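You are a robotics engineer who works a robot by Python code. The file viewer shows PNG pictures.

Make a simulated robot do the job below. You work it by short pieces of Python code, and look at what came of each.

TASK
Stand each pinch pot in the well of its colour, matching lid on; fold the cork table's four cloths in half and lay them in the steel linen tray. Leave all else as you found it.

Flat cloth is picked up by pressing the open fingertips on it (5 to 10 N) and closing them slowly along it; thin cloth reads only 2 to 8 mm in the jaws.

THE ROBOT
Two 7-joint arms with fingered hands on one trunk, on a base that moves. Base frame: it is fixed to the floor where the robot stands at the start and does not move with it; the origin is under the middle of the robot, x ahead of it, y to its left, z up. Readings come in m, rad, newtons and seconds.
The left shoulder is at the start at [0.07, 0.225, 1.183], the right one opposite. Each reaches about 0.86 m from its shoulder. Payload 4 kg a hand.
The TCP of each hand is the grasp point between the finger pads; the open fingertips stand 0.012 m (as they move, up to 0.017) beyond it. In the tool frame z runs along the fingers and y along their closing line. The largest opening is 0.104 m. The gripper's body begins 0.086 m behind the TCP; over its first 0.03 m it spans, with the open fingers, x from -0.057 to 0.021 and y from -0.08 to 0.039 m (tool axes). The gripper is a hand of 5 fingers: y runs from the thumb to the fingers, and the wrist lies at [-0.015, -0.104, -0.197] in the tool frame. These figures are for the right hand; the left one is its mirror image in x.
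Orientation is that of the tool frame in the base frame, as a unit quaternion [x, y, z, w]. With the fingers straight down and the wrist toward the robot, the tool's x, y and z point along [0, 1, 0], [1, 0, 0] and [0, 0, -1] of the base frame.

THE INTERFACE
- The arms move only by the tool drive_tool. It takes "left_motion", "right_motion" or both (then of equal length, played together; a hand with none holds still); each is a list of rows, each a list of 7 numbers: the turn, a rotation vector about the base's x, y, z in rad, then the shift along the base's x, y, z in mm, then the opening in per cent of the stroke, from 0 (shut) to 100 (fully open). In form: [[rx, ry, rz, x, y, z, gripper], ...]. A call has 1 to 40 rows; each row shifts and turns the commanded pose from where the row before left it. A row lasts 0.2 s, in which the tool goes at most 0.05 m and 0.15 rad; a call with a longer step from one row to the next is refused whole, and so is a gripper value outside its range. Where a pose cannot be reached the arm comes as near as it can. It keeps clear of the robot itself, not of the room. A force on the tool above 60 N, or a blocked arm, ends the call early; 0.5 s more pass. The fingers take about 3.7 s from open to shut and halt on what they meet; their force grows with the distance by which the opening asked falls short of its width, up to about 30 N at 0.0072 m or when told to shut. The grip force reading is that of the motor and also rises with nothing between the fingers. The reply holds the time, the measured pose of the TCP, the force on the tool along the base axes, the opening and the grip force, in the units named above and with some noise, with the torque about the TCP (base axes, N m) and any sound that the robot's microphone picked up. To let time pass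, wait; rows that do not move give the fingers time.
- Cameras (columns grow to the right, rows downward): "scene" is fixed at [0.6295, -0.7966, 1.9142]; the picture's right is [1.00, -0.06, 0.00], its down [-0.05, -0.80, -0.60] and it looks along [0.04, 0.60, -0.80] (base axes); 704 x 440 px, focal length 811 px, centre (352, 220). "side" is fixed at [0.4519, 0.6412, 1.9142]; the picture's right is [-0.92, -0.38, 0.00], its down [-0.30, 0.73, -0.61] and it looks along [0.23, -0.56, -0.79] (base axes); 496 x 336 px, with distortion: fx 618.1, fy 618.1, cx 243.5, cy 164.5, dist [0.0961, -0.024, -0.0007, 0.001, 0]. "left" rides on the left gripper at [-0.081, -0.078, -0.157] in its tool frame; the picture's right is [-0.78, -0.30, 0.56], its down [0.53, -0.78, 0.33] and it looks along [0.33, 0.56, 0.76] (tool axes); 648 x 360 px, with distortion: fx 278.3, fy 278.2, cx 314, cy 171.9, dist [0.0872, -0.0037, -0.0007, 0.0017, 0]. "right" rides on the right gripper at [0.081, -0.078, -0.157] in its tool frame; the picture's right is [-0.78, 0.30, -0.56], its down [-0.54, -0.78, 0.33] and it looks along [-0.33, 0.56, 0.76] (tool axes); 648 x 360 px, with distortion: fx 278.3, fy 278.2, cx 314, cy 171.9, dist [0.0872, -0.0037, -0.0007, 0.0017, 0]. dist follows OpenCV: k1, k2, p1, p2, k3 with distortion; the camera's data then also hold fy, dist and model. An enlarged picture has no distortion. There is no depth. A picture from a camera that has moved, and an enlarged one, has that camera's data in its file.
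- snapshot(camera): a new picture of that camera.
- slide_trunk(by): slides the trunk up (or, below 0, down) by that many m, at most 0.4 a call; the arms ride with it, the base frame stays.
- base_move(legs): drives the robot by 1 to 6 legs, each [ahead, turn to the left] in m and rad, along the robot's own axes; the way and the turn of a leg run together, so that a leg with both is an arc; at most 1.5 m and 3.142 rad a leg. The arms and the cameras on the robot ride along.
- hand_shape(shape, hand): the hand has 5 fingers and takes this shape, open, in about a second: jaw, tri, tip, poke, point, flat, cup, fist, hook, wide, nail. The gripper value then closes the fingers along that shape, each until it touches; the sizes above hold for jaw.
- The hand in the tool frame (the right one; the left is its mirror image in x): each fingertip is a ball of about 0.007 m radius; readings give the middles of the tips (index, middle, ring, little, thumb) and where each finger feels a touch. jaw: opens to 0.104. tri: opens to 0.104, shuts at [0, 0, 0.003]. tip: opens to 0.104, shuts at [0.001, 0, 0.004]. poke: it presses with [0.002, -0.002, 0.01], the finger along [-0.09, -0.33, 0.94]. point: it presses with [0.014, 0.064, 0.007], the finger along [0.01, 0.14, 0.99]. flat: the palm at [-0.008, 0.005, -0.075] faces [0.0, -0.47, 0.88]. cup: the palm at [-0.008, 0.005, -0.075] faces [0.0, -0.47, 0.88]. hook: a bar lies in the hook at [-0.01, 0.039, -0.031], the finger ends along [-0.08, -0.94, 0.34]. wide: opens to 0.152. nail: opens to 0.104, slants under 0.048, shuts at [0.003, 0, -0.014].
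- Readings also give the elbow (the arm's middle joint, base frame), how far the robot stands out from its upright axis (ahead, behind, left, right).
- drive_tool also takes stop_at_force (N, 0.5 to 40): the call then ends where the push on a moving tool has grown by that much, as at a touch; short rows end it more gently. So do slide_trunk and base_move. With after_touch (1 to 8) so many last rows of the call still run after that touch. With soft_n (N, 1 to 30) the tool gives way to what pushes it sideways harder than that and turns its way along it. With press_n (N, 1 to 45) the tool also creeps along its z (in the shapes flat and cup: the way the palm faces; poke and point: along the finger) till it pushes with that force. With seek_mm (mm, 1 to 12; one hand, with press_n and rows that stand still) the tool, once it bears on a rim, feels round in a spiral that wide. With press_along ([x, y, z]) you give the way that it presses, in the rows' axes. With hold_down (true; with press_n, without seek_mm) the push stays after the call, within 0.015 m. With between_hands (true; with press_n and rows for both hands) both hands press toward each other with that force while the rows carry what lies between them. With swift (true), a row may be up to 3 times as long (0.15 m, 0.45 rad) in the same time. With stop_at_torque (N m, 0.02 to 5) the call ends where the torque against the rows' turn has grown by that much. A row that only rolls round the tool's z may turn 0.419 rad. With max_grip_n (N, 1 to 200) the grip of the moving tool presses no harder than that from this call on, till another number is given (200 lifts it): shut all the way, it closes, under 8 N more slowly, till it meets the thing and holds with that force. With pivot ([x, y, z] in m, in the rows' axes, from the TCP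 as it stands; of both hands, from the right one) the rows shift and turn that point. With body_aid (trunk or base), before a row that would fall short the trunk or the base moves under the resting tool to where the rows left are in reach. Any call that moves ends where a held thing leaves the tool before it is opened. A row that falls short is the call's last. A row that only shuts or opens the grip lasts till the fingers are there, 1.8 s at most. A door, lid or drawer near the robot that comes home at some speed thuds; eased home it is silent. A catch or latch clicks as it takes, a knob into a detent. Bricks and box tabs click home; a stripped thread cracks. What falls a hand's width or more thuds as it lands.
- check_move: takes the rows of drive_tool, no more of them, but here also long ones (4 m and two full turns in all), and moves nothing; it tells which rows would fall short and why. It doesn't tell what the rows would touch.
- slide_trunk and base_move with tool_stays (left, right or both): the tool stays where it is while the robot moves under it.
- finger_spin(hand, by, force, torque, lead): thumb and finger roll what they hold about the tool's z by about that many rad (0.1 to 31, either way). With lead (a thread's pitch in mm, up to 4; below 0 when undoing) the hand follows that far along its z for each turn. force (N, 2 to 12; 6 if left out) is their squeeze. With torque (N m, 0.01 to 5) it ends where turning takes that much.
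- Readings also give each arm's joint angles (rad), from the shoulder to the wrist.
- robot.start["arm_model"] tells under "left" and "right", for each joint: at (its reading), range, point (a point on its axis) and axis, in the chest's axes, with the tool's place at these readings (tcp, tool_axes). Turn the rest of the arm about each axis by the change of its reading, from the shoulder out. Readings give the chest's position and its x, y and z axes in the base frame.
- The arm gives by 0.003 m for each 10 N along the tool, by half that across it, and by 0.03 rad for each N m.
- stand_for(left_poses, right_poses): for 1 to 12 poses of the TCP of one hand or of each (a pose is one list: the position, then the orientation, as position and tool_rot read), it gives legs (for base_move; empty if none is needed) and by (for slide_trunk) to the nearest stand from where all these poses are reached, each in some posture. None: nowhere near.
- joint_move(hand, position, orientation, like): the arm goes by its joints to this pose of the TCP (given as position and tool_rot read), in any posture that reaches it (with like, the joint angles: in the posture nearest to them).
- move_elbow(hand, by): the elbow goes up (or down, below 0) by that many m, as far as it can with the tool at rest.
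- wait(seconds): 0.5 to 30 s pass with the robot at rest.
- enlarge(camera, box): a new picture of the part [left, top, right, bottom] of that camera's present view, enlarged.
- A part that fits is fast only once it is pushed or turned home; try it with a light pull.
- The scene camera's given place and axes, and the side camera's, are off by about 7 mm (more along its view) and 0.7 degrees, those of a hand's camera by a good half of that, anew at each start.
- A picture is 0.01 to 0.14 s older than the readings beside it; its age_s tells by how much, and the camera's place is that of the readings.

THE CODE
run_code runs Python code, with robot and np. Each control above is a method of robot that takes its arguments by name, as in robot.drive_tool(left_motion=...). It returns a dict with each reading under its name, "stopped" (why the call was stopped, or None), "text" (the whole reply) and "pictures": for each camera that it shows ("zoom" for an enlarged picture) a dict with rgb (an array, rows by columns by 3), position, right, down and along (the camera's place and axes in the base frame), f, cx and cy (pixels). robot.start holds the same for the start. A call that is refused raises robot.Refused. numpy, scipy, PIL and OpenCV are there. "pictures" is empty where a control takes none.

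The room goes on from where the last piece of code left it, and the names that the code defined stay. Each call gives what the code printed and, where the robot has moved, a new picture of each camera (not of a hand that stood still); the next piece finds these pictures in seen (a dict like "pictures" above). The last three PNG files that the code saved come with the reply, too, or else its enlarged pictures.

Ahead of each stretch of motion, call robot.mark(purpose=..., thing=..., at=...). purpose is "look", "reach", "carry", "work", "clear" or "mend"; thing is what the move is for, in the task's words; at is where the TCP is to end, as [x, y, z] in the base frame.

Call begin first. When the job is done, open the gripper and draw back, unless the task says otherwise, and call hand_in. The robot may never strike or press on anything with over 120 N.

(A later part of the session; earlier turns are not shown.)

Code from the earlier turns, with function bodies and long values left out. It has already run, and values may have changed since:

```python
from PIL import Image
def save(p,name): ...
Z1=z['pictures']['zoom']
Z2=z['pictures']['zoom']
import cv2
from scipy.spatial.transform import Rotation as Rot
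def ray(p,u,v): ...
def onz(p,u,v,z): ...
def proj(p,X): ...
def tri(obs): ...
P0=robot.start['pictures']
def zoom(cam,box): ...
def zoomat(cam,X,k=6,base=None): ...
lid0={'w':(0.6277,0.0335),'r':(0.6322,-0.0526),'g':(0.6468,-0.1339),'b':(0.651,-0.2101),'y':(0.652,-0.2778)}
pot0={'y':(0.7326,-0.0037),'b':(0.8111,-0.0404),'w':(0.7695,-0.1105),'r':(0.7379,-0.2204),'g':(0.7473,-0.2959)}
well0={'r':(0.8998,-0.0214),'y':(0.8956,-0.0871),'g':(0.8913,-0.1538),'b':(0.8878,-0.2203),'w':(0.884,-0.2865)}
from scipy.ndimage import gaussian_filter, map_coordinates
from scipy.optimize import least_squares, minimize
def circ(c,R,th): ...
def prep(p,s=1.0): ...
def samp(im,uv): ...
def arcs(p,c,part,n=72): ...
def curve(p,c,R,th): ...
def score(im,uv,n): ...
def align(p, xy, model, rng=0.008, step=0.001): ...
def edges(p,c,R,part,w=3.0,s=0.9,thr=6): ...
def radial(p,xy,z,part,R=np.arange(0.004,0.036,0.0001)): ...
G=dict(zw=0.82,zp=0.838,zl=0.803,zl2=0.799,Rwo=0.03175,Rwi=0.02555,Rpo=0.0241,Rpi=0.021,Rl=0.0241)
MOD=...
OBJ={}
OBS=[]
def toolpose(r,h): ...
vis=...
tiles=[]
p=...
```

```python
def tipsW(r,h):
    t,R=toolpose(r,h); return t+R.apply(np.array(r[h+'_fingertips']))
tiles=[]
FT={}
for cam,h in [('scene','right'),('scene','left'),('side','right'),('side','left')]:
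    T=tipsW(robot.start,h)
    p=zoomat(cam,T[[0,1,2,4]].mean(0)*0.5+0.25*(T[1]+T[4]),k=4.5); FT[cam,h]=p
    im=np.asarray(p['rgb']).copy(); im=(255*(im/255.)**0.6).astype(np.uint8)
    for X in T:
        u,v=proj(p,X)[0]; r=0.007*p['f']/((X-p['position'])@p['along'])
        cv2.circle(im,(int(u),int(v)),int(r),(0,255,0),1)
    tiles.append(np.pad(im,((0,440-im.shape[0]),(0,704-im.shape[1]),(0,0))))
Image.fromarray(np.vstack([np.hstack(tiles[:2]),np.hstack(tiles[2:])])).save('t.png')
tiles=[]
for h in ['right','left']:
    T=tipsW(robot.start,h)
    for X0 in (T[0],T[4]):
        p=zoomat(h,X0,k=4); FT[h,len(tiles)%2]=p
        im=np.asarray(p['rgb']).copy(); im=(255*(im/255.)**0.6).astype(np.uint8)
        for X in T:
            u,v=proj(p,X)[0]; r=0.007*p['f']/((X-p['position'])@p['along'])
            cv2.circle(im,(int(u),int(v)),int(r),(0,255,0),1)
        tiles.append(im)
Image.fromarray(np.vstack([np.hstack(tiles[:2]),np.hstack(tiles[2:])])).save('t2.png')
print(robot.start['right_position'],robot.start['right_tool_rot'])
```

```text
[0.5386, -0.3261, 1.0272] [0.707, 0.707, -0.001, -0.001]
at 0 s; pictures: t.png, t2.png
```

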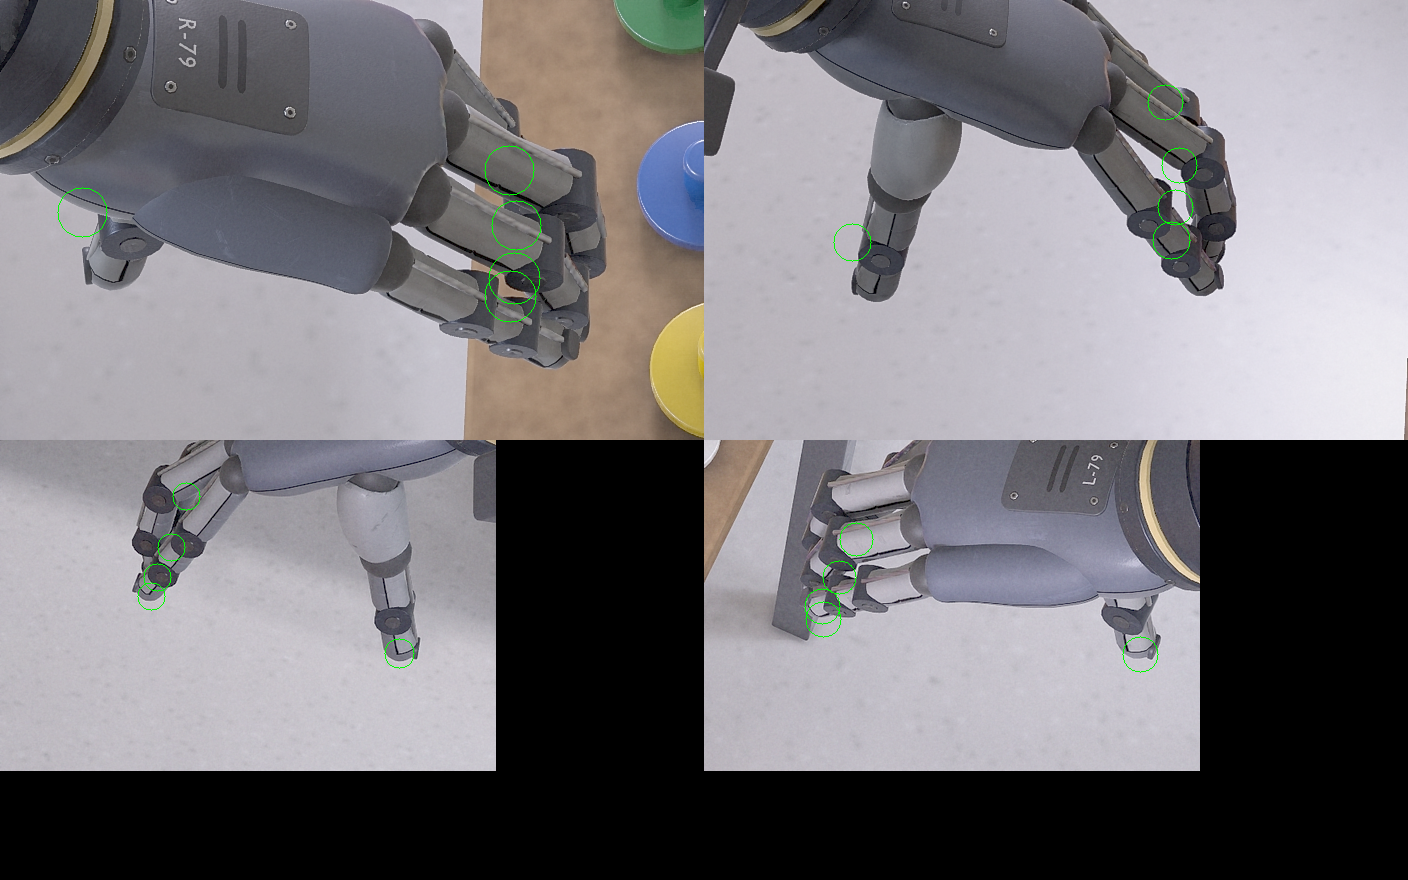

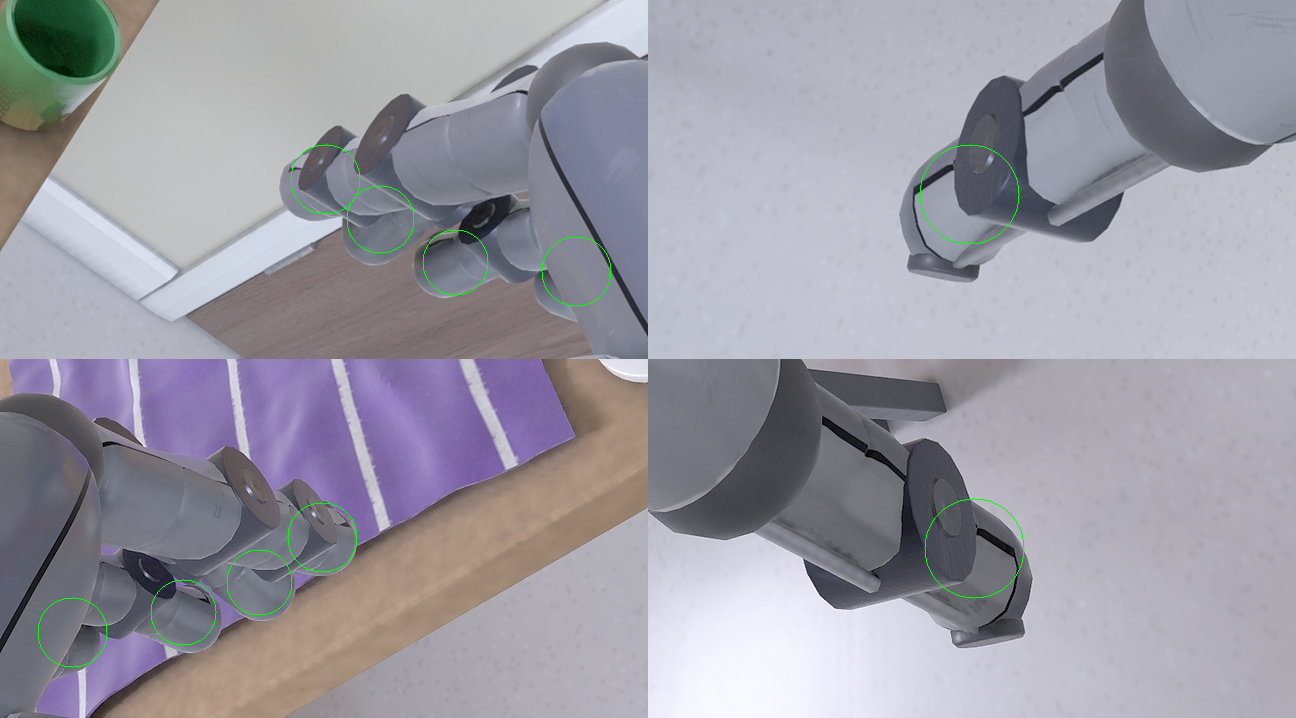

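```python
def meta(p): return {k:v for k,v in p.items() if k!='rgb'}
TIPN={'right':np.array([[0.006,0.0577,0.0027],[-0.011,0.059,0.0043],[-0.028,0.0593,0],[-0.0425,0.0575,-0.019],[0,-0.0584,0.002]])}
TIPN['left']=TIPN['right']*[-1,1,1]
ANC=[]
def anchor(cam,p,h,i,uv,r=None,sig=0.001):
    r=r or robot.start
    t,R=toolpose(r,h); X=t+R.apply(TIPN[h][i])
    ANC.append(dict(cam=cam,p=meta(p),X=X,uv=np.array(uv,float),sig=sig))
anchor('scene',FT['scene','right'],'right',4,(114,265)); anchor('scene',FT['scene','left'],'left',4,(173,283)); anchor('scene',FT['scene','left'],'left',0,(499,278))
anchor('side',FT['side','right'],'right',4,(400,206)); anchor('side',FT['side','right'],'right',0,(151,147)); anchor('side',FT['side','left'],'left',4,(433,200))
for i,uv in [(0,(314,186)),(1,(377,231)),(2,(447,265))]: anchor('right',FT['right',0],'right',i,uv)
anchor('right',FT['right',1],'right',4,(302,216))
for i,uv in [(0,(323,182)),(1,(260,230)),(2,(188,261))]: anchor('left',FT['left',0],'left',i,uv)
anchor('left',FT['left',1],'left',4,(335,215))
OBS=[o for o in OBS if not(o['cam']=='right' and (o['obj'][0]=='well' or o['obj'] in[('lid','r'),('pot','r'),('pot','g')]))]
CAL={c:np.zeros(6) for c in P0}
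def corr(cam,p,c=None):
    c=CAL[cam] if c is None else c
    M=np.stack([p['right'],p['down'],p['along']],1).astype(float)
    U,_,Vt=np.linalg.svd(M);M=U@Vt
    M2=M@Rot.from_rotvec(c[3:]).as_matrix()
    q=dict(p); q['position']=np.asarray(p['position'])+M@c[:3]; q['right'],q['down'],q['along']=M2.T
    return q
def back(p,pts,z):
    x=(pts[:,0]-p['cx'])/p['f'];y=(pts[:,1]-p['cy'])/p['f']
    d=np.outer(x,p['right'])+np.outer(y,p['down'])+p['along']
    return p['position']+d*((z-p['position'][2])/d[:,2])[:,None]
EXTRA=[]
def BA():
    cams=list(CAL); objs=list(OBJ); gk=list(G)
    x0=np.concatenate([np.concatenate([CAL[c] for c in cams]),np.concatenate([OBJ[o] for o in objs]),[G[k] for k in gk]])
    def un(x):
        return {c:x[6*i:6*i+6] for i,c in enumerate(cams)},{o:x[24+2*i:26+2*i] for i,o in enumerate(objs)},dict(zip(gk,x[24+2*len(objs):]))
    def res(x,rep=False):
        C,O,g=un(x); r=[]
        for c in cams:
            s=(0.005,0.007) if c in('scene','side') else (0.0025,0.004)
            r+= [C[c][:3]/s[0],C[c][3:]/s[1]]
        for o in OBS:
            if len(o['pts'])<5: continue
            p=corr(o['cam'],o['p'],C[o['cam']]); X=back(p,o['pts'],g[o['z']])
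            e=(np.linalg.norm(X[:,:2]-O[o['obj']],axis=1)-g[o['R']])
            e=0.0004*np.tanh(e/0.0004)*0.5+e*0.5
            r.append(e/0.0012*o.get('w',1))
            if rep and np.sqrt(np.mean(e**2))>0.0003: print(o['cam'],o['obj'],o['R'],o['part'],len(e),np.sqrt(np.mean(e**2)).round(5))
        for a in ANC:
            p=corr(a['cam'],a['p'],C[a['cam']]); e=(proj(p,a['X'])[0]-a['uv'])*((a['X']-p['position'])@p['along'])/p['f']
            r.append(e/a['sig'])
            if rep: print('anchor',a['cam'],(e*1000).round(1))
        for f in EXTRA: r.append(np.atleast_1d(f(C,O,g)))
        return np.concatenate(r)
    s=least_squares(res,x0,x_scale=0.001)
    C,O,g=un(s.x); CAL.update(C);OBJ.update(O);G.update(g); res(s.x,True)
    sd=np.sqrt(np.diag(np.linalg.pinv(s.jac.T@s.jac))); _,Os,gs=un(sd)
    for c in cams: print(c,CAL[c])
    for o in objs: print(o,OBJ[o],Os[o])
    print({k:(round(float(G[k]),4),round(float(gs[k]),4)) for k in G})
BA()
```

```text
side ('pot', 'y') Rpo far 35 0.00034
side ('pot', 'b') Rpo far 36 0.00034
side ('pot', 'r') Rpo far 36 0.00031
anchor scene [ 0.5 -0.1]
anchor scene [ 0.4 -0.7]
anchor scene [-1.7 -0.1]
anchor side [-0.2 -0.7]
anchor side [ 0.8 -0.2]
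anchor side [-1.  -0.4]
anchor right [-0.3  0.7]
anchor right [-0.8  0.3]
anchor right [0.1 0.5]
anchor right [ 0.6 -1.2]
anchor left [0.2 0.5]
anchor left [ 0.6 -0.4]
anchor left [-0.   0.6]
anchor left [-1.3 -0.5]
scene [-0.0055 -0.0028  0.0112  0.0082 -0.0048  0.0068]
right [ 0.0022 -0.0017 -0.0006  0.0012  0.0002  0.0069]
left [-0.0012 -0.0018  0.0024 -0.0013  0.0031 -0.005 ]
side [ 0.0009  0.002  -0.007  -0.0037 -0.0013 -0.0035]
('well', 'r') [ 0.8903 -0.0083] [0.0009 0.0006]
('well', 'y') [ 0.8863 -0.0742] [0.0009 0.0006]
('well', 'g') [ 0.8823 -0.1399] [0.0009 0.0006]
('well', 'b') [ 0.8783 -0.2057] [0.0009 0.0006]
('well', 'w') [ 0.8743 -0.2715] [0.0009 0.0007]
('pot', 'y') [0.7242 0.0093] [0.0006 0.0005]
('pot', 'b') [ 0.8027 -0.0275] [0.0008 0.0005]
('pot', 'w') [ 0.7616 -0.0989] [0.0007 0.0005]
('pot', 'r') [ 0.7295 -0.2075] [0.0007 0.0005]
('pot', 'g') [ 0.7396 -0.2824] [0.0007 0.0006]
('lid', 'w') [0.6196 0.0476] [0.0005 0.0005]
('lid', 'r') [ 0.6243 -0.0392] [0.0005 0.0004]
('lid', 'g') [ 0.6389 -0.1203] [0.0005 0.0004]
('lid', 'b') [ 0.6436 -0.1966] [0.0006 0.0005]
('lid', 'y') [ 0.6446 -0.2644] [0.0006 0.0005]
{'zw': (0.8263, 0.0009), 'zp': (0.8443, 0.0008), 'zl': (0.81, 0.0009), 'zl2': (0.8062, 0.0008), 'Rwo': (0.0315, 0.0001), 'Rwi': (0.0253, 0.0001), 'Rpo': (0.0239, 0.0001), 'Rpi': (0.0209, 0.0001), 'Rl': (0.0238, 0.0001)}
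at 0 s; pictures: none, as the robot has not moved
```

```python
def observe(cam,o,base,k=5,rng=0.003,w=3.0,add=True,wt=1):
    m=[(G[a],G[b],c) for a,b,c in MOD[o[0]]]
    p0=zoomat(cam,[*OBJ[o],m[0][1]],k=k,base=corr(cam,base)); p=corr(cam,p0)
    xy=align(p,OBJ[o],m,rng=rng,step=0.00075)
    im=np.asarray(p['rgb']).copy()
    for a,b,c in MOD[o[0]]:
        e=edges(p,[*xy,G[b]],G[a],c,w=w)
        if add: OBS.append(dict(cam=cam,p=meta(p0),obj=o,R=a,z=b,part=c,pts=e,w=wt))
        for q in e: cv2.circle(im,(int(round(q[0])),int(round(q[1]))),1,(0,255,255),-1)
    print(cam,o,xy,'d mm',((xy-OBJ[o])*1000).round(1))
    return im,xy,p
def sheet(ims,name='t.png',n=3,s=0.7):
    ims=[cv2.resize(np.pad(i,((0,440-i.shape[0]),(0,704-i.shape[1]),(0,0))),None,fx=s,fy=s,interpolation=cv2.INTER_AREA) for i in ims]
    while len(ims)%n: ims.append(np.zeros_like(ims[0]))
    Image.fromarray(np.vstack([np.hstack(ims[i:i+n]) for i in range(0,len(ims),n)])).save(name)
ims=[observe('right',o,P0['right'])[0] for o in [('well','g'),('well','b'),('well','w'),('pot','r'),('pot','g'),('lid','r')]]
BA()
def zscan(p,xy,R,part,zs):
    from scipy.signal import find_peaks
    im=prep(p,0.8); s=[]
    for z in zs:
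        th=arcs(p,[*xy,z],part); s.append(score(im,*curve(p,[*xy,z],R,th))/len(th))
    s=np.array(s); i,_=find_peaks(s,prominence=0.4); return [(round(float(zs[j]),4),round(float(s[j]),1)) for j in i]
for cam in ['scene','side','right']:
    b=corr(cam,P0[cam])
    p=corr(cam,zoomat(cam,[*OBJ['well','w'],0.82],base=b)); print(cam,'wellfloor',zscan(p,OBJ['well','w'],G['Rwi'],'far',np.arange(0.79,0.83,0.0002)))
    p=corr(cam,zoomat(cam,[*OBJ['pot','w'],0.82],base=b)); print(cam,'potbottom',zscan(p,OBJ['pot','w'],G['Rpo'],'near',np.arange(0.785,0.83,0.0002)))
    p=corr(cam,zoomat(cam,[*OBJ['lid','y'],0.82],base=b))
    for R in (0.007,0.0075,0.008): print(cam,'knob',R,zscan(p,OBJ['lid','y'],R,'far',np.arange(0.815,0.84,0.0002)),zscan(p,OBJ['lid','y'],R,'near',np.arange(0.80,0.84,0.0002)))
print(tri([(corr('scene',Z1),104,423),(corr('side',Z2),416,103)]))
sheet(ims)
```

```text
right ('well', 'g') [ 0.8824 -0.1394] d mm [0.1 0.5]
right ('well', 'b') [ 0.8782 -0.2052] d mm [-0.2  0.5]
right ('well', 'w') [ 0.8739 -0.2709] d mm [-0.4  0.6]
right ('pot', 'r') [ 0.7292 -0.2076] d mm [-0.2 -0.1]
right ('pot', 'g') [ 0.7391 -0.2821] d mm [-0.5  0.3]
right ('lid', 'r') [ 0.6242 -0.0396] d mm [-0.  -0.3]
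side ('pot', 'y') Rpo far 35 0.00034
side ('pot', 'b') Rpo far 36 0.00033
side ('pot', 'r') Rpo far 36 0.00031
anchor scene [ 0.7 -0.4]
anchor scene [ 0.3 -1. ]
anchor scene [-1.7 -0.4]
anchor side [-0.2 -0.7]
anchor side [ 0.7 -0.2]
anchor side [-1.  -0.4]
anchor right [-0.3  1.1]
anchor right [-1.   0.6]
anchor right [-0.2  0.8]
anchor right [ 1.  -1.4]
anchor left [0.1 0.5]
anchor left [ 0.5 -0.4]
anchor left [-0.1  0.6]
anchor left [-1.3 -0.6]
scene [-0.0065 -0.0026  0.0112  0.0082 -0.004   0.0065]
right [ 0.0015 -0.0028 -0.0019 -0.0018  0.0032  0.006 ]
left [-0.0012 -0.0018  0.0024 -0.0016  0.0034 -0.0046]
side [ 0.0006  0.0015 -0.0073 -0.0041 -0.0011 -0.0034]
('well', 'r') [ 0.8904 -0.0084] [0.0009 0.0006]
('well', 'y') [ 0.8864 -0.0743] [0.0009 0.0006]
('well', 'g') [ 0.8824 -0.14  ] [0.0009 0.0006]
('well', 'b') [ 0.8784 -0.2058] [0.0009 0.0006]
('well', 'w') [ 0.8743 -0.2716] [0.0009 0.0006]
('pot', 'y') [0.7242 0.0092] [0.0006 0.0005]
('pot', 'b') [ 0.8028 -0.0276] [0.0007 0.0005]
('pot', 'w') [ 0.7617 -0.099 ] [0.0007 0.0005]
('pot', 'r') [ 0.7294 -0.2077] [0.0006 0.0005]
('pot', 'g') [ 0.7395 -0.2825] [0.0007 0.0005]
('lid', 'w') [0.6196 0.0475] [0.0005 0.0005]
('lid', 'r') [ 0.6243 -0.0394] [0.0005 0.0004]
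('lid', 'g') [ 0.639  -0.1204] [0.0005 0.0004]
('lid', 'b') [ 0.6436 -0.1967] [0.0005 0.0004]
('lid', 'y') [ 0.6446 -0.2646] [0.0006 0.0005]
{'zw': (0.8261, 0.0009), 'zp': (0.844, 0.0008), 'zl': (0.8097, 0.0008), 'zl2': (0.806, 0.0008), 'Rwo': (0.0315, 0.0001), 'Rwi': (0.0253, 0.0001), 'Rpo': (0.0239, 0.0001), 'Rpi': (0.0209, 0.0001), 'Rl': (0.0238, 0.0001)}
scene wellfloor [(0.8092, 7.1), (0.8262, 11.9)]
scene potbottom [(0.802, 5.4)]
scene knob 0.007 [(0.8256, 4.6), (0.8274, 4.5)] [(0.8016, 3.5), (0.8218, 4.1), (0.8254, 3.8), (0.828, 4.3)]
scene knob 0.0075 [(0.8246, 4.4), (0.8264, 4.5)] [(0.8104, 3.3), (0.823, 4.5), (0.8294, 4.1)]
scene knob 0.008 [(0.8234, 4.4), (0.8252, 4.3)] [(0.8036, 3.1), (0.8116, 3.5), (0.8244, 4.8), (0.8304, 4.0)]
side wellfloor [(0.8096, 8.0), (0.8262, 12.4)]
side potbottom [(0.8022, 6.3)]
side knob 0.007 [(0.8262, 4.3), (0.8298, 4.6)] [(0.8014, 3.3), (0.81, 2.9), (0.8246, 5.2), (0.8274, 4.6)]
side knob 0.0075 [(0.826, 4.3), (0.8294, 4.3)] [(0.8022, 3.2), (0.8106, 3.0), (0.8252, 5.0), (0.8284, 4.3)]
side knob 0.008 [(0.8256, 4.4), (0.8288, 4.3)] [(0.803, 3.0), (0.8114, 3.1), (0.8258, 5.2), (0.8292, 4.2)]
right wellfloor [(0.7986, 1.5), (0.8096, 7.6), (0.8258, 11.3)]
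right potbottom [(0.8004, 3.0), (0.802, 6.5)]
right knob 0.007 [(0.8282, 3.3)] [(0.8088, 3.2), (0.8232, 4.6), (0.8274, 4.2)]
right knob 0.0075 [(0.8256, 3.4)] [(0.8102, 3.6), (0.8244, 4.6), (0.8286, 3.8)]
right knob 0.008 [(0.8246, 3.7), (0.8392, 3.1)] [(0.8116, 3.8), (0.8274, 4.5), (0.829, 4.0)]
(array([ 0.5586, -0.301 ,  0.8003]), [0.0001, 0.0001])
at 0 s; pictures: t.png
```

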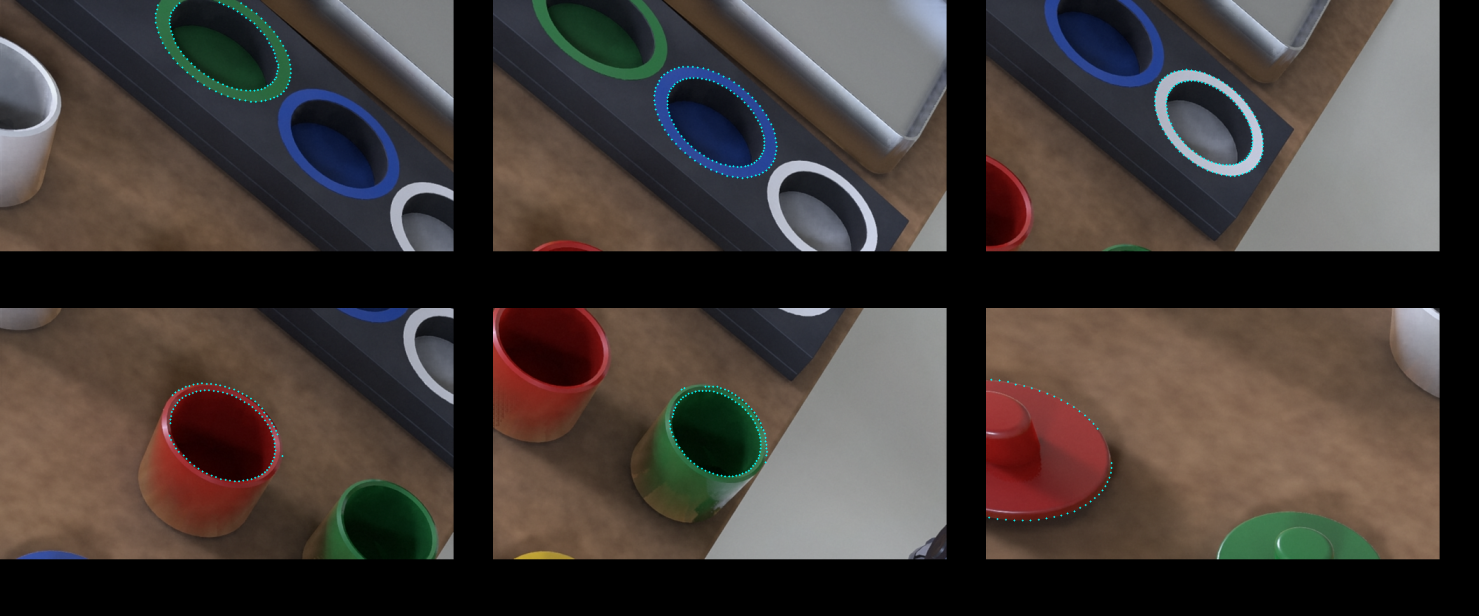

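```python
AM=robot.start['arm_model']
def fk(h,q):
    m=AM[h]; R=np.eye(3); t=np.zeros(3); pts=[]; axs=[]
    for i in range(7):
        p=np.array(m['point'][i]); a=np.array(m['axis'][i]); a=a/np.linalg.norm(a)
        pts.append(R@p+t); axs.append(R@a)
        Ri=Rot.from_rotvec(a*(q[i]-m['at'][i])).as_matrix()
        t=R@(p-Ri@p)+t; R=R@Ri
    return R@np.array(m['tcp'])+t, R@np.array(m['tool_axes']).T, np.array(pts), np.array(axs)
R0=Rot.from_matrix(np.array([[0,1,0],[1,0,0],[0,0,-1.]]).T)
def ori(yaw=0,pitch=0,roll=0):
    return Rot.from_euler('z',yaw)*Rot.from_euler('y',-pitch)*Rot.from_euler('x',roll)*R0
def ik(h,X,R,base,q0=None):
    bx,by,bh,bz=base
    Rb=Rot.from_euler('z',bh); x=Rb.inv().apply(np.array(X)-[bx,by,bz]); Rt=(Rb.inv()*R)
    rg=np.array(AM[h]['range']); q0=np.array(AM['right']['at'] if q0 is None else q0)
    def f(q):
        p,M,_,_=fk(h,q); return np.concatenate([(p-x)*10,(Rot.from_matrix(M)*Rt.inv()).as_rotvec()*2,0.005*(q-q0)])
    s=least_squares(f,np.clip(q0,rg[:,0]+.06,rg[:,1]-.06),bounds=(rg[:,0]+.05,rg[:,1]-.05),max_nfev=40)
    p,M,pts,_=fk(h,s.x)
    return s.x,np.linalg.norm(p-x),Rb.apply(pts[3])+[bx,by,bz],Rb.apply(pts[5])+[bx,by,bz]
for h in AM:
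    P=np.array(AM[h]['point']); print(np.linalg.norm(P[3]-P[1]),np.linalg.norm(P[5]-P[3]))
for base in [(0.22,0,0,1.183),(0.27,0.1,0,1.183),(0.27,0.1,0,1.25)]:
    print(base)
    for n,X in [('wr',[.89,-.008,.84]),('wr+',[.89,-.008,.92]),('ww',[.874,-.27,.84]),('lw',[.62,.0475,.82]),('lw+',[.62,.0475,.9]),('ly',[.645,-.265,.82]),('ly+',[.645,-.265,.9])]:
        q,e,el,wr=ik('right',X,ori(),base); print(' ',n,q.round(2),round(e,4),el.round(2))
a=zoom('scene',[0,280,256,440])
ps=corr('scene',P0['scene'])
for z in (0.2,0.25,0.3,0.35): print(z,[onz(ps,u,v,z)[:2].round(3) for u,v in [(183,420),(160,350),(45,308)]])
pl=corr('left',P0['left']); print('legs',onz(pl,596,183,0),onz(pl,341,278,0),onz(corr('right',P0['right']),137,265,0))
```

```text
0.3305932394953049 0.3106229225282642
0.3306749763740825 0.31067656815408523
(0.22, 0, 0, 1.183)
  wr [ 0.85  0.01 -0.76  1.18  0.15 -1.32  0.71] 0.0 [ 0.55 -0.21  0.98]
  wr+ [ 1.02  0.07 -0.86  1.27  0.33 -1.47  0.78] 0.0 [ 0.58 -0.23  1.02]
  ww [ 0.65  0.5  -0.46  1.45  0.47 -1.26  0.35] 0.0 [ 0.48 -0.38  0.96]
  lw [ 0.57  0.15 -1.24  2.   -0.03 -1.83  1.24] 0.0 [ 0.47 -0.26  0.91]
  lw+ [ 1.02  0.17 -1.42  2.1   0.43 -1.96  1.58] 0.0 [ 0.57 -0.26  1.01]
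  ly [ 0.    0.92 -0.38  2.27  0.4  -1.28  0.8 ] 0.0 [ 0.31 -0.48  0.98]
  ly+ [ 0.14  0.94 -0.27  2.4   0.59 -1.51  0.78] 0.0 [ 0.34 -0.49  0.99]
(0.27, 0.1, 0, 1.183)
  wr [ 0.68  0.29 -0.69  1.58  0.25 -1.42  0.67] 0.0 [ 0.55 -0.21  0.94]
  wr+ [ 0.81  0.3  -0.67  1.66  0.33 -1.6   0.66] 0.0 [ 0.58 -0.21  0.97]
  ww [ 0.46  0.7  -0.26  1.57  0.64 -1.23  0.21] 0.0 [ 0.47 -0.33  0.96]
  lw [ 0.21  0.36 -1.01  2.34 -0.19 -1.8   0.99] 0.0 [ 0.42 -0.23  0.88]
  lw+ [ 1.07  0.48 -1.53  2.46  0.48 -1.96  1.73] 0.0001 [ 0.61 -0.26  1.04]
  ly [-0.69  1.17  0.23  2.28  0.58 -0.9   0.75] 0.0 [ 0.27 -0.43  1.07]
  ly+ [ 0.54  1.79 -1.02  2.41  0.69 -0.72  1.14] 0.0 [ 0.32 -0.45  1.24]
(0.27, 0.1, 0, 1.25)
  wr [ 0.59  0.25 -0.68  1.46  0.17 -1.25  0.65] 0.0 [ 0.53 -0.2   0.99]
  wr+ [ 0.7   0.29 -0.69  1.59  0.26 -1.45  0.67] 0.0 [ 0.56 -0.21  1.02]
  ww [ 0.4   0.64 -0.28  1.45  0.6  -1.07  0.17] 0.0 [ 0.46 -0.32  1.01]
  lw [ 0.1   0.4  -1.01  2.18 -0.27 -1.57  1.04] 0.0 [ 0.38 -0.24  0.94]
  lw+ [ 0.24  0.35 -1.01  2.36 -0.17 -1.85  0.99] 0.0 [ 0.42 -0.22  0.95]
  ly [-0.55  1.07 -0.03  2.13  0.43 -0.8   0.74] 0.0001 [ 0.27 -0.41  1.1 ]
  ly+ [-0.66  1.09  0.28  2.31  0.64 -0.98  0.65] 0.0001 [ 0.26 -0.42  1.12]
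0.2 [array([ 0.284, -0.018]), array([0.219, 0.162]), array([-0.072,  0.299])]
0.25 [array([ 0.294, -0.04 ]), array([0.231, 0.134]), array([-0.052,  0.267])]
0.3 [array([ 0.304, -0.063]), array([0.243, 0.107]), array([-0.031,  0.235])]
0.35 [array([ 0.314, -0.086]), array([0.254, 0.079]), array([-0.011,  0.203])]
legs [ 0.5937 -0.2669  0.    ] [0.6555 0.5856 0.    ] [ 0.5842 -0.2724  0.    ]
at 0 s; pictures: 092_zoom.png
```

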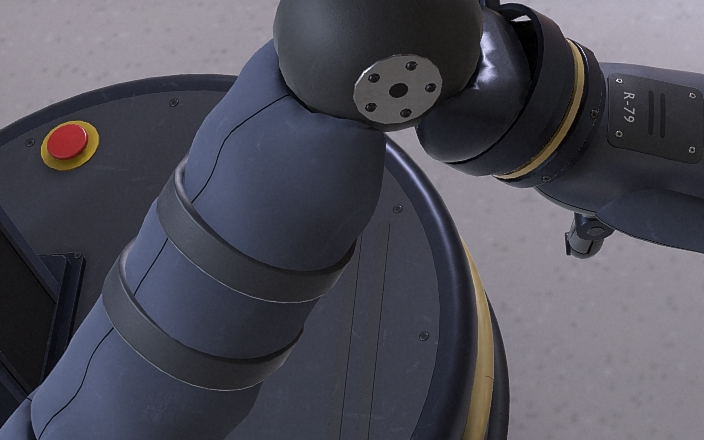

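```python
S={'r':robot.start}
LOG=[]
def keep(r,show=True):
    S['r']=r; LOG.append({k:v for k,v in r.items() if k!='pictures'})
    if show: brief(r)
    return r
def brief(r,hs=None):
    print('t',r.get('t'),'stopped:',r['stopped'])
    for h in (hs or S.get('hs',['left','right'])):
        e=(Rot.from_quat(r[h+'_tool_rot'])*R0.inv()).as_rotvec()
        print(' ',h,np.array(r[h+'_position']),'rot',e.round(3),'F',r[h+'_contact_force'],'open',r[h+'_opening'],'grip',r[h+'_finger_force'])
    ex=[k for k in r if k not in robot.start]
    if ex: print('  extra:',{k:r[k] for k in ex})
def pos(h): return np.array(S['r'][h+'_position'])
def rot(h): return Rot.from_quat(S['r'][h+'_tool_rot'])
robot.mark(purpose='reach',thing='red pinch pot',at=[0.739,-0.326,1.027])
r=keep(robot.base_move(legs=[[0.2,0]])); 
r=keep(robot.hand_shape(shape='tri',hand='right')); print(r['text'])
```

```text
t 2.2 stopped: None
  left [0.6605 0.1314 0.9371] rot [ 0.003  0.    -0.001] F [1.4, 0.4, -0.2] open 0.1037 grip 0.1
  right [ 0.7389 -0.3261  1.0276] rot [0.    0.003 0.   ] F [-0.2, -1.1, 0.7] open 0.1037 grip 0.1
t 3.1 stopped: None
  left [0.6611 0.1314 0.9368] rot [ 0.003  0.    -0.001] F [0.4, 0.6, -0.4] open 0.1037 grip 0.1
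  right [ 0.7395 -0.3261  1.0273] rot [0.    0.003 0.   ] F [-0.3, -1.4, 1.7] open 0.1021 grip 0.1
t: 3.1
left_position: [0.6611, 0.1314, 0.9368]
left_tool_rot: [0.708, 0.707, 0.001, -0.001]
left_contact_force: [0.4, 0.6, -0.4]
left_ft_torque: [-0.01, 0.05, 0.13]
left_opening: 0.1037
left_finger_force: 0.1
left_shape: jaw
left_fingertips: [[-0.0061, 0.0576, 0.0029], [0.0115, 0.0588, 0.0042], [0.0283, 0.0603, -0.0006], [0.0424, 0.0571, -0.0192], [-0.0007, -0.0585, 0.0019]]
left_joint angles: [0.974, 0.749, -1.103, 2.293, 0.623, -1.709, 1.25]
left_elbow: [0.486, 0.436, 1.048]
right_position: [0.7395, -0.3261, 1.0273]
right_tool_rot: [0.707, 0.707, -0.001, -0.001]
right_contact_force: [-0.3, -1.4, 1.7]
right_ft_torque: [0.08, 0.18, 0.29]
right_opening: 0.1021
right_finger_force: 0.1
right_shape: tri
right_fingertips: [[0.0093, 0.0578, 0.0024], [-0.0087, 0.0592, 0.0044], [-0.0259, -0.0074, -0.0527], [-0.036, -0.0089, -0.0551], [-0.0003, -0.0582, 0.0018]]
right_joint angles: [0.695, 0.785, -0.194, 1.981, 0.799, -1.777, 0.429]
right_elbow: [0.437, -0.455, 1.015]
trunk travel left (down, up): [-0.678, 0.262]
robot x, y, heading: [0.2008, 0.0029, -0.009]
stands out: [0.62, 0.27, 0.51, 0.54]
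chest position: [0.2011, -0.0001, 1.1833]
chest axes: [[1.0, 0.0, -0.0001], [0.0, 1.0, 0.0001], [0.0001, -0.0001, 1.0]]
at 3 s; pictures: scene, right, left, side
```

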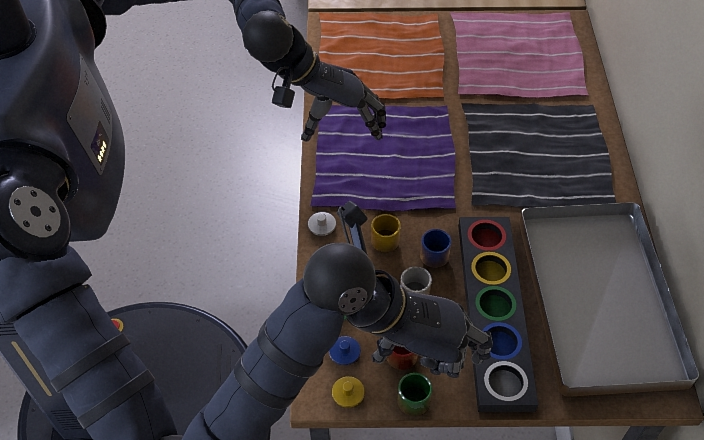

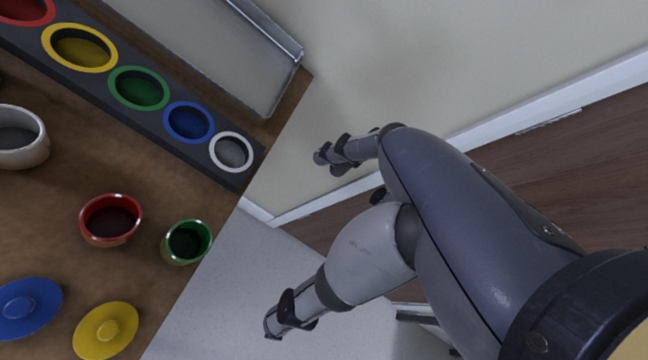

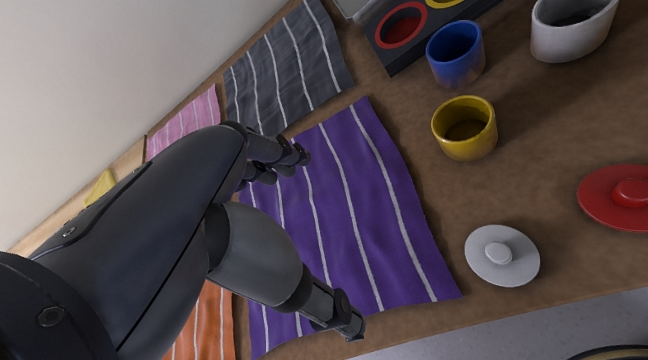

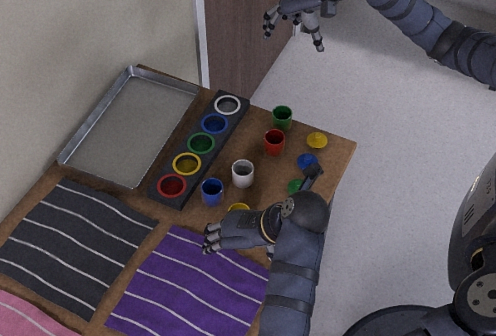

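```python
ims=[observe('right',o,seen['right'],k=3.5)[0] for o in [('well','y'),('well','g'),('well','b'),('well','w'),('pot','r'),('pot','g'),('lid','y')]]
ims+=[observe('left',o,seen['left'],k=3.2)[0] for o in [('well','r'),('pot','y'),('pot','b'),('lid','w')]]
BA(); sheet(ims,n=4,s=0.55)
```

```text
right ('well', 'y') [ 0.8867 -0.0744] d mm [ 0.3 -0.2]
right ('well', 'g') [ 0.8827 -0.1403] d mm [ 0.3 -0.3]
right ('well', 'b') [ 0.8787 -0.2061] d mm [ 0.3 -0.3]
right ('well', 'w') [ 0.8747 -0.2719] d mm [ 0.4 -0.3]
right ('pot', 'r') [ 0.7298 -0.2082] d mm [ 0.4 -0.5]
right ('pot', 'g') [ 0.7399 -0.2829] d mm [ 0.4 -0.4]
right ('lid', 'y') [ 0.645  -0.2649] d mm [ 0.4 -0.3]
left ('well', 'r') [ 0.8909 -0.0087] d mm [ 0.5 -0.4]
left ('pot', 'y') [0.7243 0.0097] d mm [0.1 0.5]
left ('pot', 'b') [ 0.8029 -0.0274] d mm [0.1 0.2]
left ('lid', 'w') [0.6199 0.0483] d mm [0.2 0.8]
side ('pot', 'y') Rpo far 35 0.00033
side ('pot', 'b') Rpo far 36 0.00032
side ('pot', 'r') Rpo far 36 0.00032
anchor scene [ 0.8 -0.6]
anchor scene [ 0.3 -0.7]
anchor scene [-1.9 -0.1]
anchor side [-0.4 -0.8]
anchor side [ 0.6 -0.1]
anchor side [-0.8 -1. ]
anchor right [-0.3  1.2]
anchor right [-1.   0.7]
anchor right [-0.2  0.9]
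anchor right [ 1.2 -1.7]
anchor left [-0.   0.7]
anchor left [ 0.4 -0.2]
anchor left [-0.1  0.7]
anchor left [-1.7 -0.5]
scene [-0.0063 -0.0024  0.0096  0.0083 -0.0039  0.0071]
right [ 0.0011 -0.0031 -0.0025 -0.003   0.0047  0.0064]
left [-0.0007 -0.0028  0.0019 -0.0048  0.0018 -0.0053]
side [ 0.0003  0.0022 -0.0086 -0.0035 -0.0011 -0.0026]
('well', 'r') [ 0.8911 -0.0084] [0.0004 0.0004]
('well', 'y') [ 0.887  -0.0744] [0.0004 0.0004]
('well', 'g') [ 0.8829 -0.1402] [0.0004 0.0004]
('well', 'b') [ 0.8789 -0.2061] [0.0004 0.0004]
('well', 'w') [ 0.8748 -0.272 ] [0.0004 0.0004]
('pot', 'y') [0.7246 0.0094] [0.0003 0.0004]
('pot', 'b') [ 0.8032 -0.0275] [0.0004 0.0004]
('pot', 'w') [ 0.7621 -0.099 ] [0.0003 0.0004]
('pot', 'r') [ 0.7298 -0.2079] [0.0003 0.0004]
('pot', 'g') [ 0.7398 -0.2828] [0.0003 0.0004]
('lid', 'w') [0.6199 0.0478] [0.0003 0.0004]
('lid', 'r') [ 0.6246 -0.0392] [0.0003 0.0004]
('lid', 'g') [ 0.6392 -0.1203] [0.0003 0.0004]
('lid', 'b') [ 0.6438 -0.1967] [0.0003 0.0004]
('lid', 'y') [ 0.6447 -0.2647] [0.0003 0.0004]
{'zw': (0.8259, 0.0007), 'zp': (0.8437, 0.0006), 'zl': (0.8093, 0.0006), 'zl2': (0.8058, 0.0005), 'Rwo': (0.0316, 0.0), 'Rwi': (0.0253, 0.0), 'Rpo': (0.024, 0.0001), 'Rpi': (0.0209, 0.0), 'Rl': (0.0239, 0.0001)}
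at 3 s; pictures: t.png
```

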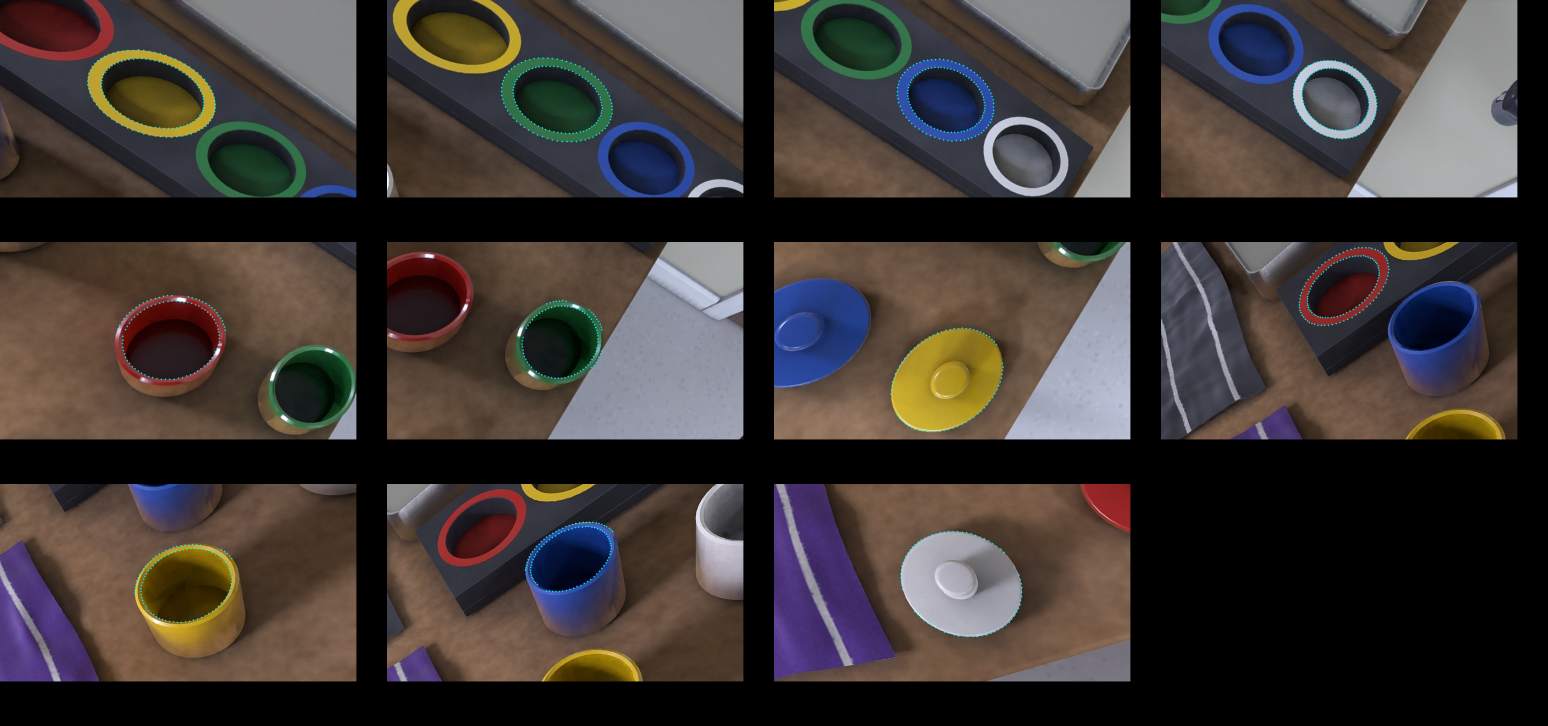

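```python
GR={'left':100.,'right':100.}
CMD={}
def pct(w): return float(np.clip(w/0.104*100,0,100))
def dense(p0,R_0,g0,wps,blend=0.04):
    # wps: list of (pos, Rot or None, grip or None[,blend])
    P=[np.array(p0,float)];Rs=[R_0];Gs=[g0];B=[0]
    for w in wps:
        P.append(np.array(w[0],float));Rs.append(w[1] if w[1] is not None else Rs[-1]);Gs.append(w[2] if w[2] is not None else Gs[-1]);B.append(w[3] if len(w)>3 else blend)
    V=np.array([np.concatenate([p,(R*R_0.inv()).as_rotvec(),[g]]) for p,R,g in zip(P,Rs,Gs)])
    out=[V[0]]
    for i in range(1,len(V)):
        if i<len(V)-1:
            l0=np.linalg.norm(P[i]-P[i-1])+1e-9;l1=np.linalg.norm(P[i+1]-P[i])+1e-9
            f0=min(B[i]/l0,0.5 if i>1 else 0.9);f1=min(B[i]/l1,0.5 if i<len(V)-2 else 0.9)
            a=V[i]+(V[i-1]-V[i])*f0;b=V[i]+(V[i+1]-V[i])*f1
            s=out[-1]; out+=[s+(a-s)*t for t in np.linspace(0,1,40)[1:]]
            out+=[(1-t)**2*a+2*t*(1-t)*V[i]+t*t*b for t in np.linspace(0,1,30)[1:]]
        else:
            s=out[-1]; out+=[s+(V[i]-s)*t for t in np.linspace(0,1,60)[1:]]
    return np.array(out)
def timing(D,v=0.2,acc=0.35,v0=0.03,v1=0.02):
    ds=np.maximum(np.linalg.norm(np.diff(D[:,:3],axis=0),axis=1),np.linalg.norm(np.diff(D[:,3:6],axis=0),axis=1)*0.35)+1e-9
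    s=np.concatenate([[0],np.cumsum(ds)]); sm=(s[1:]+s[:-1])/2
    vel=np.minimum(v,np.minimum(np.sqrt(v0**2+2*acc*sm),np.sqrt(v1**2+2*acc*0.6*(s[-1]-sm))))
    return np.concatenate([[0],np.cumsum(ds/vel)])
def torows(D,T,n):
    t=np.linspace(0,T[-1],n+1); Q=np.stack([np.interp(t,T,D[:,j]) for j in range(7)],1)
    rows=[]
    for a,b in zip(Q[:-1],Q[1:]):
        dr=(Rot.from_rotvec(b[3:6])*Rot.from_rotvec(a[3:6]).inv()).as_rotvec()
        rows.append([*map(float,dr),*map(float,(b[:3]-a[:3])*1000),float(np.clip(b[6],0,100))])
    return rows
def plan(paths,v=0.2,blend=0.04,nmin=1,tail=0,**kw):
    Ds={h:dense(pos(h),rot(h),GR[h],w,blend) for h,w in paths.items()}
    Ts={h:timing(D,v,**kw) for h,D in Ds.items()}
    n=max(nmin,int(np.ceil(max(T[-1] for T in Ts.values())/0.2)))
    out={h+'_motion':torows(Ds[h],Ts[h],n) for h in Ds}
    for k in out: out[k]+= [[0,0,0,0,0,0,out[k][-1][6]]]*tail
    return out
def drive(m,show=True,**opt):
    r=robot.drive_tool(**m,**opt)
    for k in m: GR[k.split('_')[0]]=m[k][-1][6]
    return keep(r,show)
def go(paths,v=0.2,blend=0.04,nmin=1,tail=0,opt={},show=True,**kw):
    return drive(plan(paths,v,blend,nmin,tail,**kw),show,**opt)
def grip(h,g,n=1,**opt): return drive({h+'_motion':[[0,0,0,0,0,0,g]]*n},**opt)
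ZG=0.8385
def potT(k,z): return np.array([*(OBJ['pot',k]-[0.0007,0]),z])
def wellT(k,z): return np.array([*(OBJ['well',k]-[0.0007,0]),z])
m=plan({'right':[(potT('g',0.90),R0,pct(0.068)),(potT('g',ZG),R0,None)],'left':[([0.68,0.36,0.97],None,None)]},v=0.15)
print(len(m['right_motion']),robot.check_move(**m)['text'])
robot.mark(purpose='reach',thing='green pinch pot',at=potT('g',ZG).tolist())
r=drive(m); print(r['right_fingertips'])
```

```text
10 every row is in reach
left fingertips at the last pose, as now bent (base frame): [[0.738, 0.354, 0.967], [0.739, 0.371, 0.966], [0.74, 0.388, 0.97], [0.737, 0.403, 0.989], [0.621, 0.36, 0.968]]
right fingertips at the last pose, as now bent (base frame): [[0.797, -0.274, 0.835], [0.798, -0.292, 0.834], [0.732, -0.308, 0.891], [0.73, -0.319, 0.893], [0.68, -0.283, 0.836]]
t 5.7 stopped: None
  left [0.6783 0.36   0.9706] rot [ 0.001 -0.001 -0.003] F [-0.5, -1.1, -0.3] open 0.1037 grip 0.1
  right [ 0.7407 -0.2837  0.8513] rot [ 0.    -0.042 -0.003] F [-0.9, -4.5, 21.6] open 0.0672 grip 0.0
  extra: {'right_touch': [[0.0043, 0.0466, 0.0095], None, None, None, None], "left joints allow a turn about the tool's z of": [3.491, -2.269], "right joints allow a turn about the tool's z of": [1.745, -3.491]}
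[[0.0068, 0.0437, 0.003], [-0.0095, 0.0405, 0.0041], [-0.0254, -0.0077, -0.0556], [-0.036, -0.0075, -0.0613], [0.0001, -0.0427, 0.0029]]
at 6 s; pictures: scene, right, left, side
```

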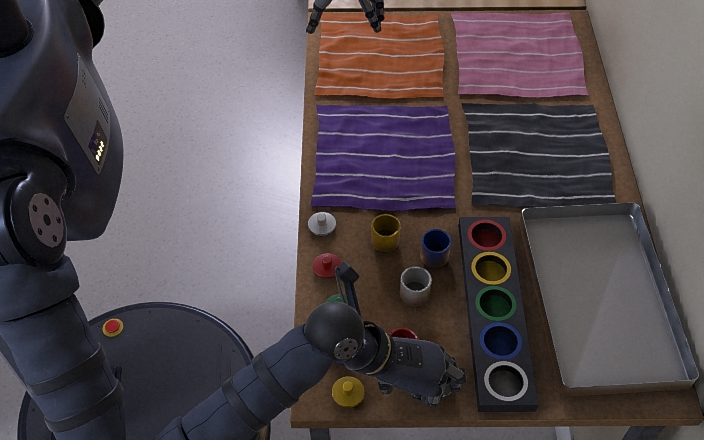

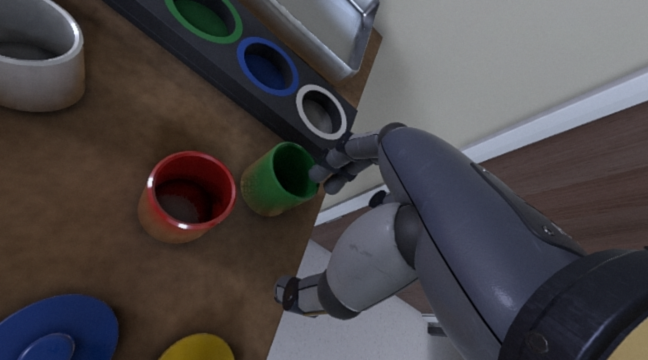

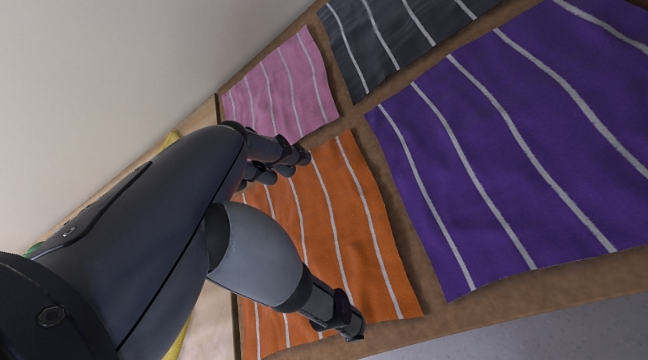

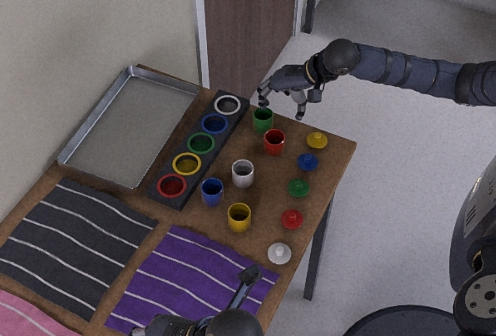

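```python
print(r['text'])
print(np.array(m['right_motion']).round(3))
a=zoomat('right',[0.78,-0.28,0.83],k=3,base=seen['right']); b=zoomat('side',[0.77,-0.28,0.84],k=6); c=zoomat('scene',[0.77,-0.28,0.84],k=5)
```

```text
t: 5.7
left_position: [0.6783, 0.36, 0.9706]
left_tool_rot: [0.708, 0.706, 0.001, 0.0]
left_contact_force: [-0.5, -1.1, -0.3]
left_ft_torque: [0.1, -0.21, 0.4]
left_opening: 0.1037
left_finger_force: 0.1
left_shape: jaw
left_fingertips: [[-0.0061, 0.0576, 0.0029], [0.0115, 0.0588, 0.0042], [0.0283, 0.0603, -0.0006], [0.0424, 0.0571, -0.0192], [-0.0007, -0.0585, 0.0019]]
left_joint angles: [0.838, 1.45, -0.85, 2.15, 1.07, -1.114, 0.759]
left_elbow: [0.321, 0.551, 1.157]
right_position: [0.7407, -0.2837, 0.8513]
right_tool_rot: [0.708, 0.706, 0.015, 0.015]
right_contact_force: [-0.9, -4.5, 21.6]
right_ft_torque: [0.19, -0.48, 0.23]
right_opening: 0.0672
right_finger_force: 0.0
right_shape: tri
right_fingertips: [[0.0068, 0.0437, 0.003], [-0.0095, 0.0405, 0.0041], [-0.0254, -0.0077, -0.0556], [-0.036, -0.0075, -0.0613], [0.0001, -0.0427, 0.0029]]
right_touch: [[0.0043, 0.0466, 0.0095], -, -, -, -]
right_joint angles: [0.307, 0.688, -0.312, 1.948, 0.476, -1.339, 0.489]
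right_elbow: [0.367, -0.43, 0.942]
left joints allow a turn about the tool's z of: [3.491, -2.269]
right joints allow a turn about the tool's z of: [1.745, -3.491]
trunk travel left (down, up): [-0.678, 0.262]
robot x, y, heading: [0.2008, 0.0029, -0.009]
stands out: [0.61, 0.27, 0.62, 0.51]
chest position: [0.1984, 0.0007, 1.1835]
chest axes: [[1.0, -0.0004, 0.0024], [0.0004, 1.0, -0.0007], [-0.0024, 0.0007, 1.0]]
[[  0.     -0.      0.     -0.032   3.361  -9.883  97.313]
 [  0.     -0.      0.     -0.063   6.601 -19.41   92.035]
 [  0.     -0.001   0.     -0.079   8.23  -24.198  85.455]
 [  0.     -0.001   0.     -0.079   8.231 -24.203  78.873]
 [  0.     -0.001   0.     -0.076   7.894 -24.311  72.562]
 [  0.     -0.      0.     -0.054   5.605 -24.93   68.081]
 [  0.     -0.      0.     -0.027   2.838 -24.175  65.812]
 [  0.     -0.      0.     -0.005   0.535 -18.66   65.385]
 [  0.      0.      0.      0.      0.    -12.563  65.385]
 [  0.      0.      0.      0.      0.     -6.467  65.385]]
at 6 s; pictures: 110_zoom.png, 111_zoom.png, 112_zoom.png
```

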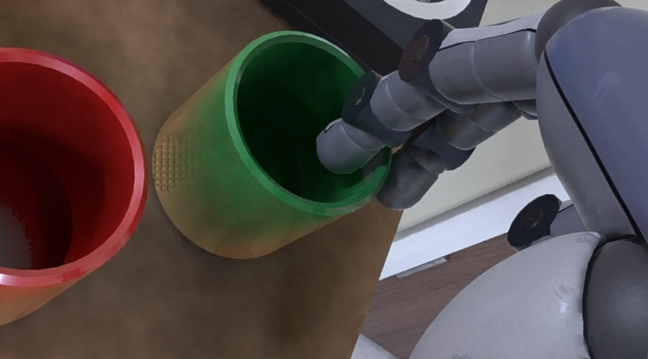

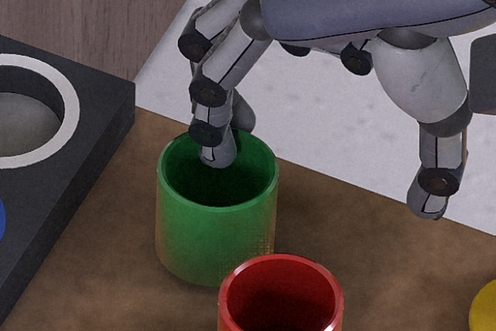

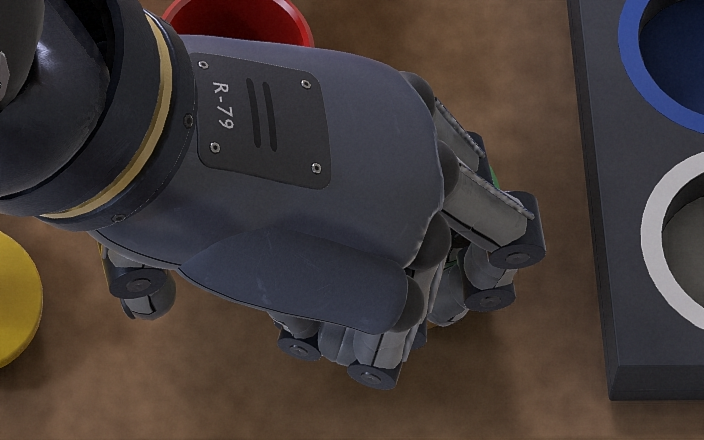

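```python
S['hs']=['right']
robot.mark(purpose='mend',thing='green pinch pot',at=[0.739,-0.283,0.88])
g=GR['right']
r=drive({'right_motion':[[0,0,0,0,0,dz,g] for dz in (3,4,5,5,6,7,7,4)]}); print(r['right_fingertips'],r['chest position'])
```

```text
t 8.1 stopped: None
  right [ 0.7394 -0.2827  0.8792] rot [0.    0.003 0.   ] F [-1.1, -0.1, -0.3] open 0.0685 grip 0.0
  extra: {"right joints allow a turn about the tool's z of": [1.571, -3.491]}
[[0.0091, 0.0408, 0.0039], [-0.0095, 0.0405, 0.0041], [-0.0254, -0.0077, -0.0556], [-0.036, -0.0075, -0.0613], [0.0001, -0.0427, 0.0029]] [0.2012, 0.0001, 1.1833]
at 8 s; pictures: scene, right, side
```

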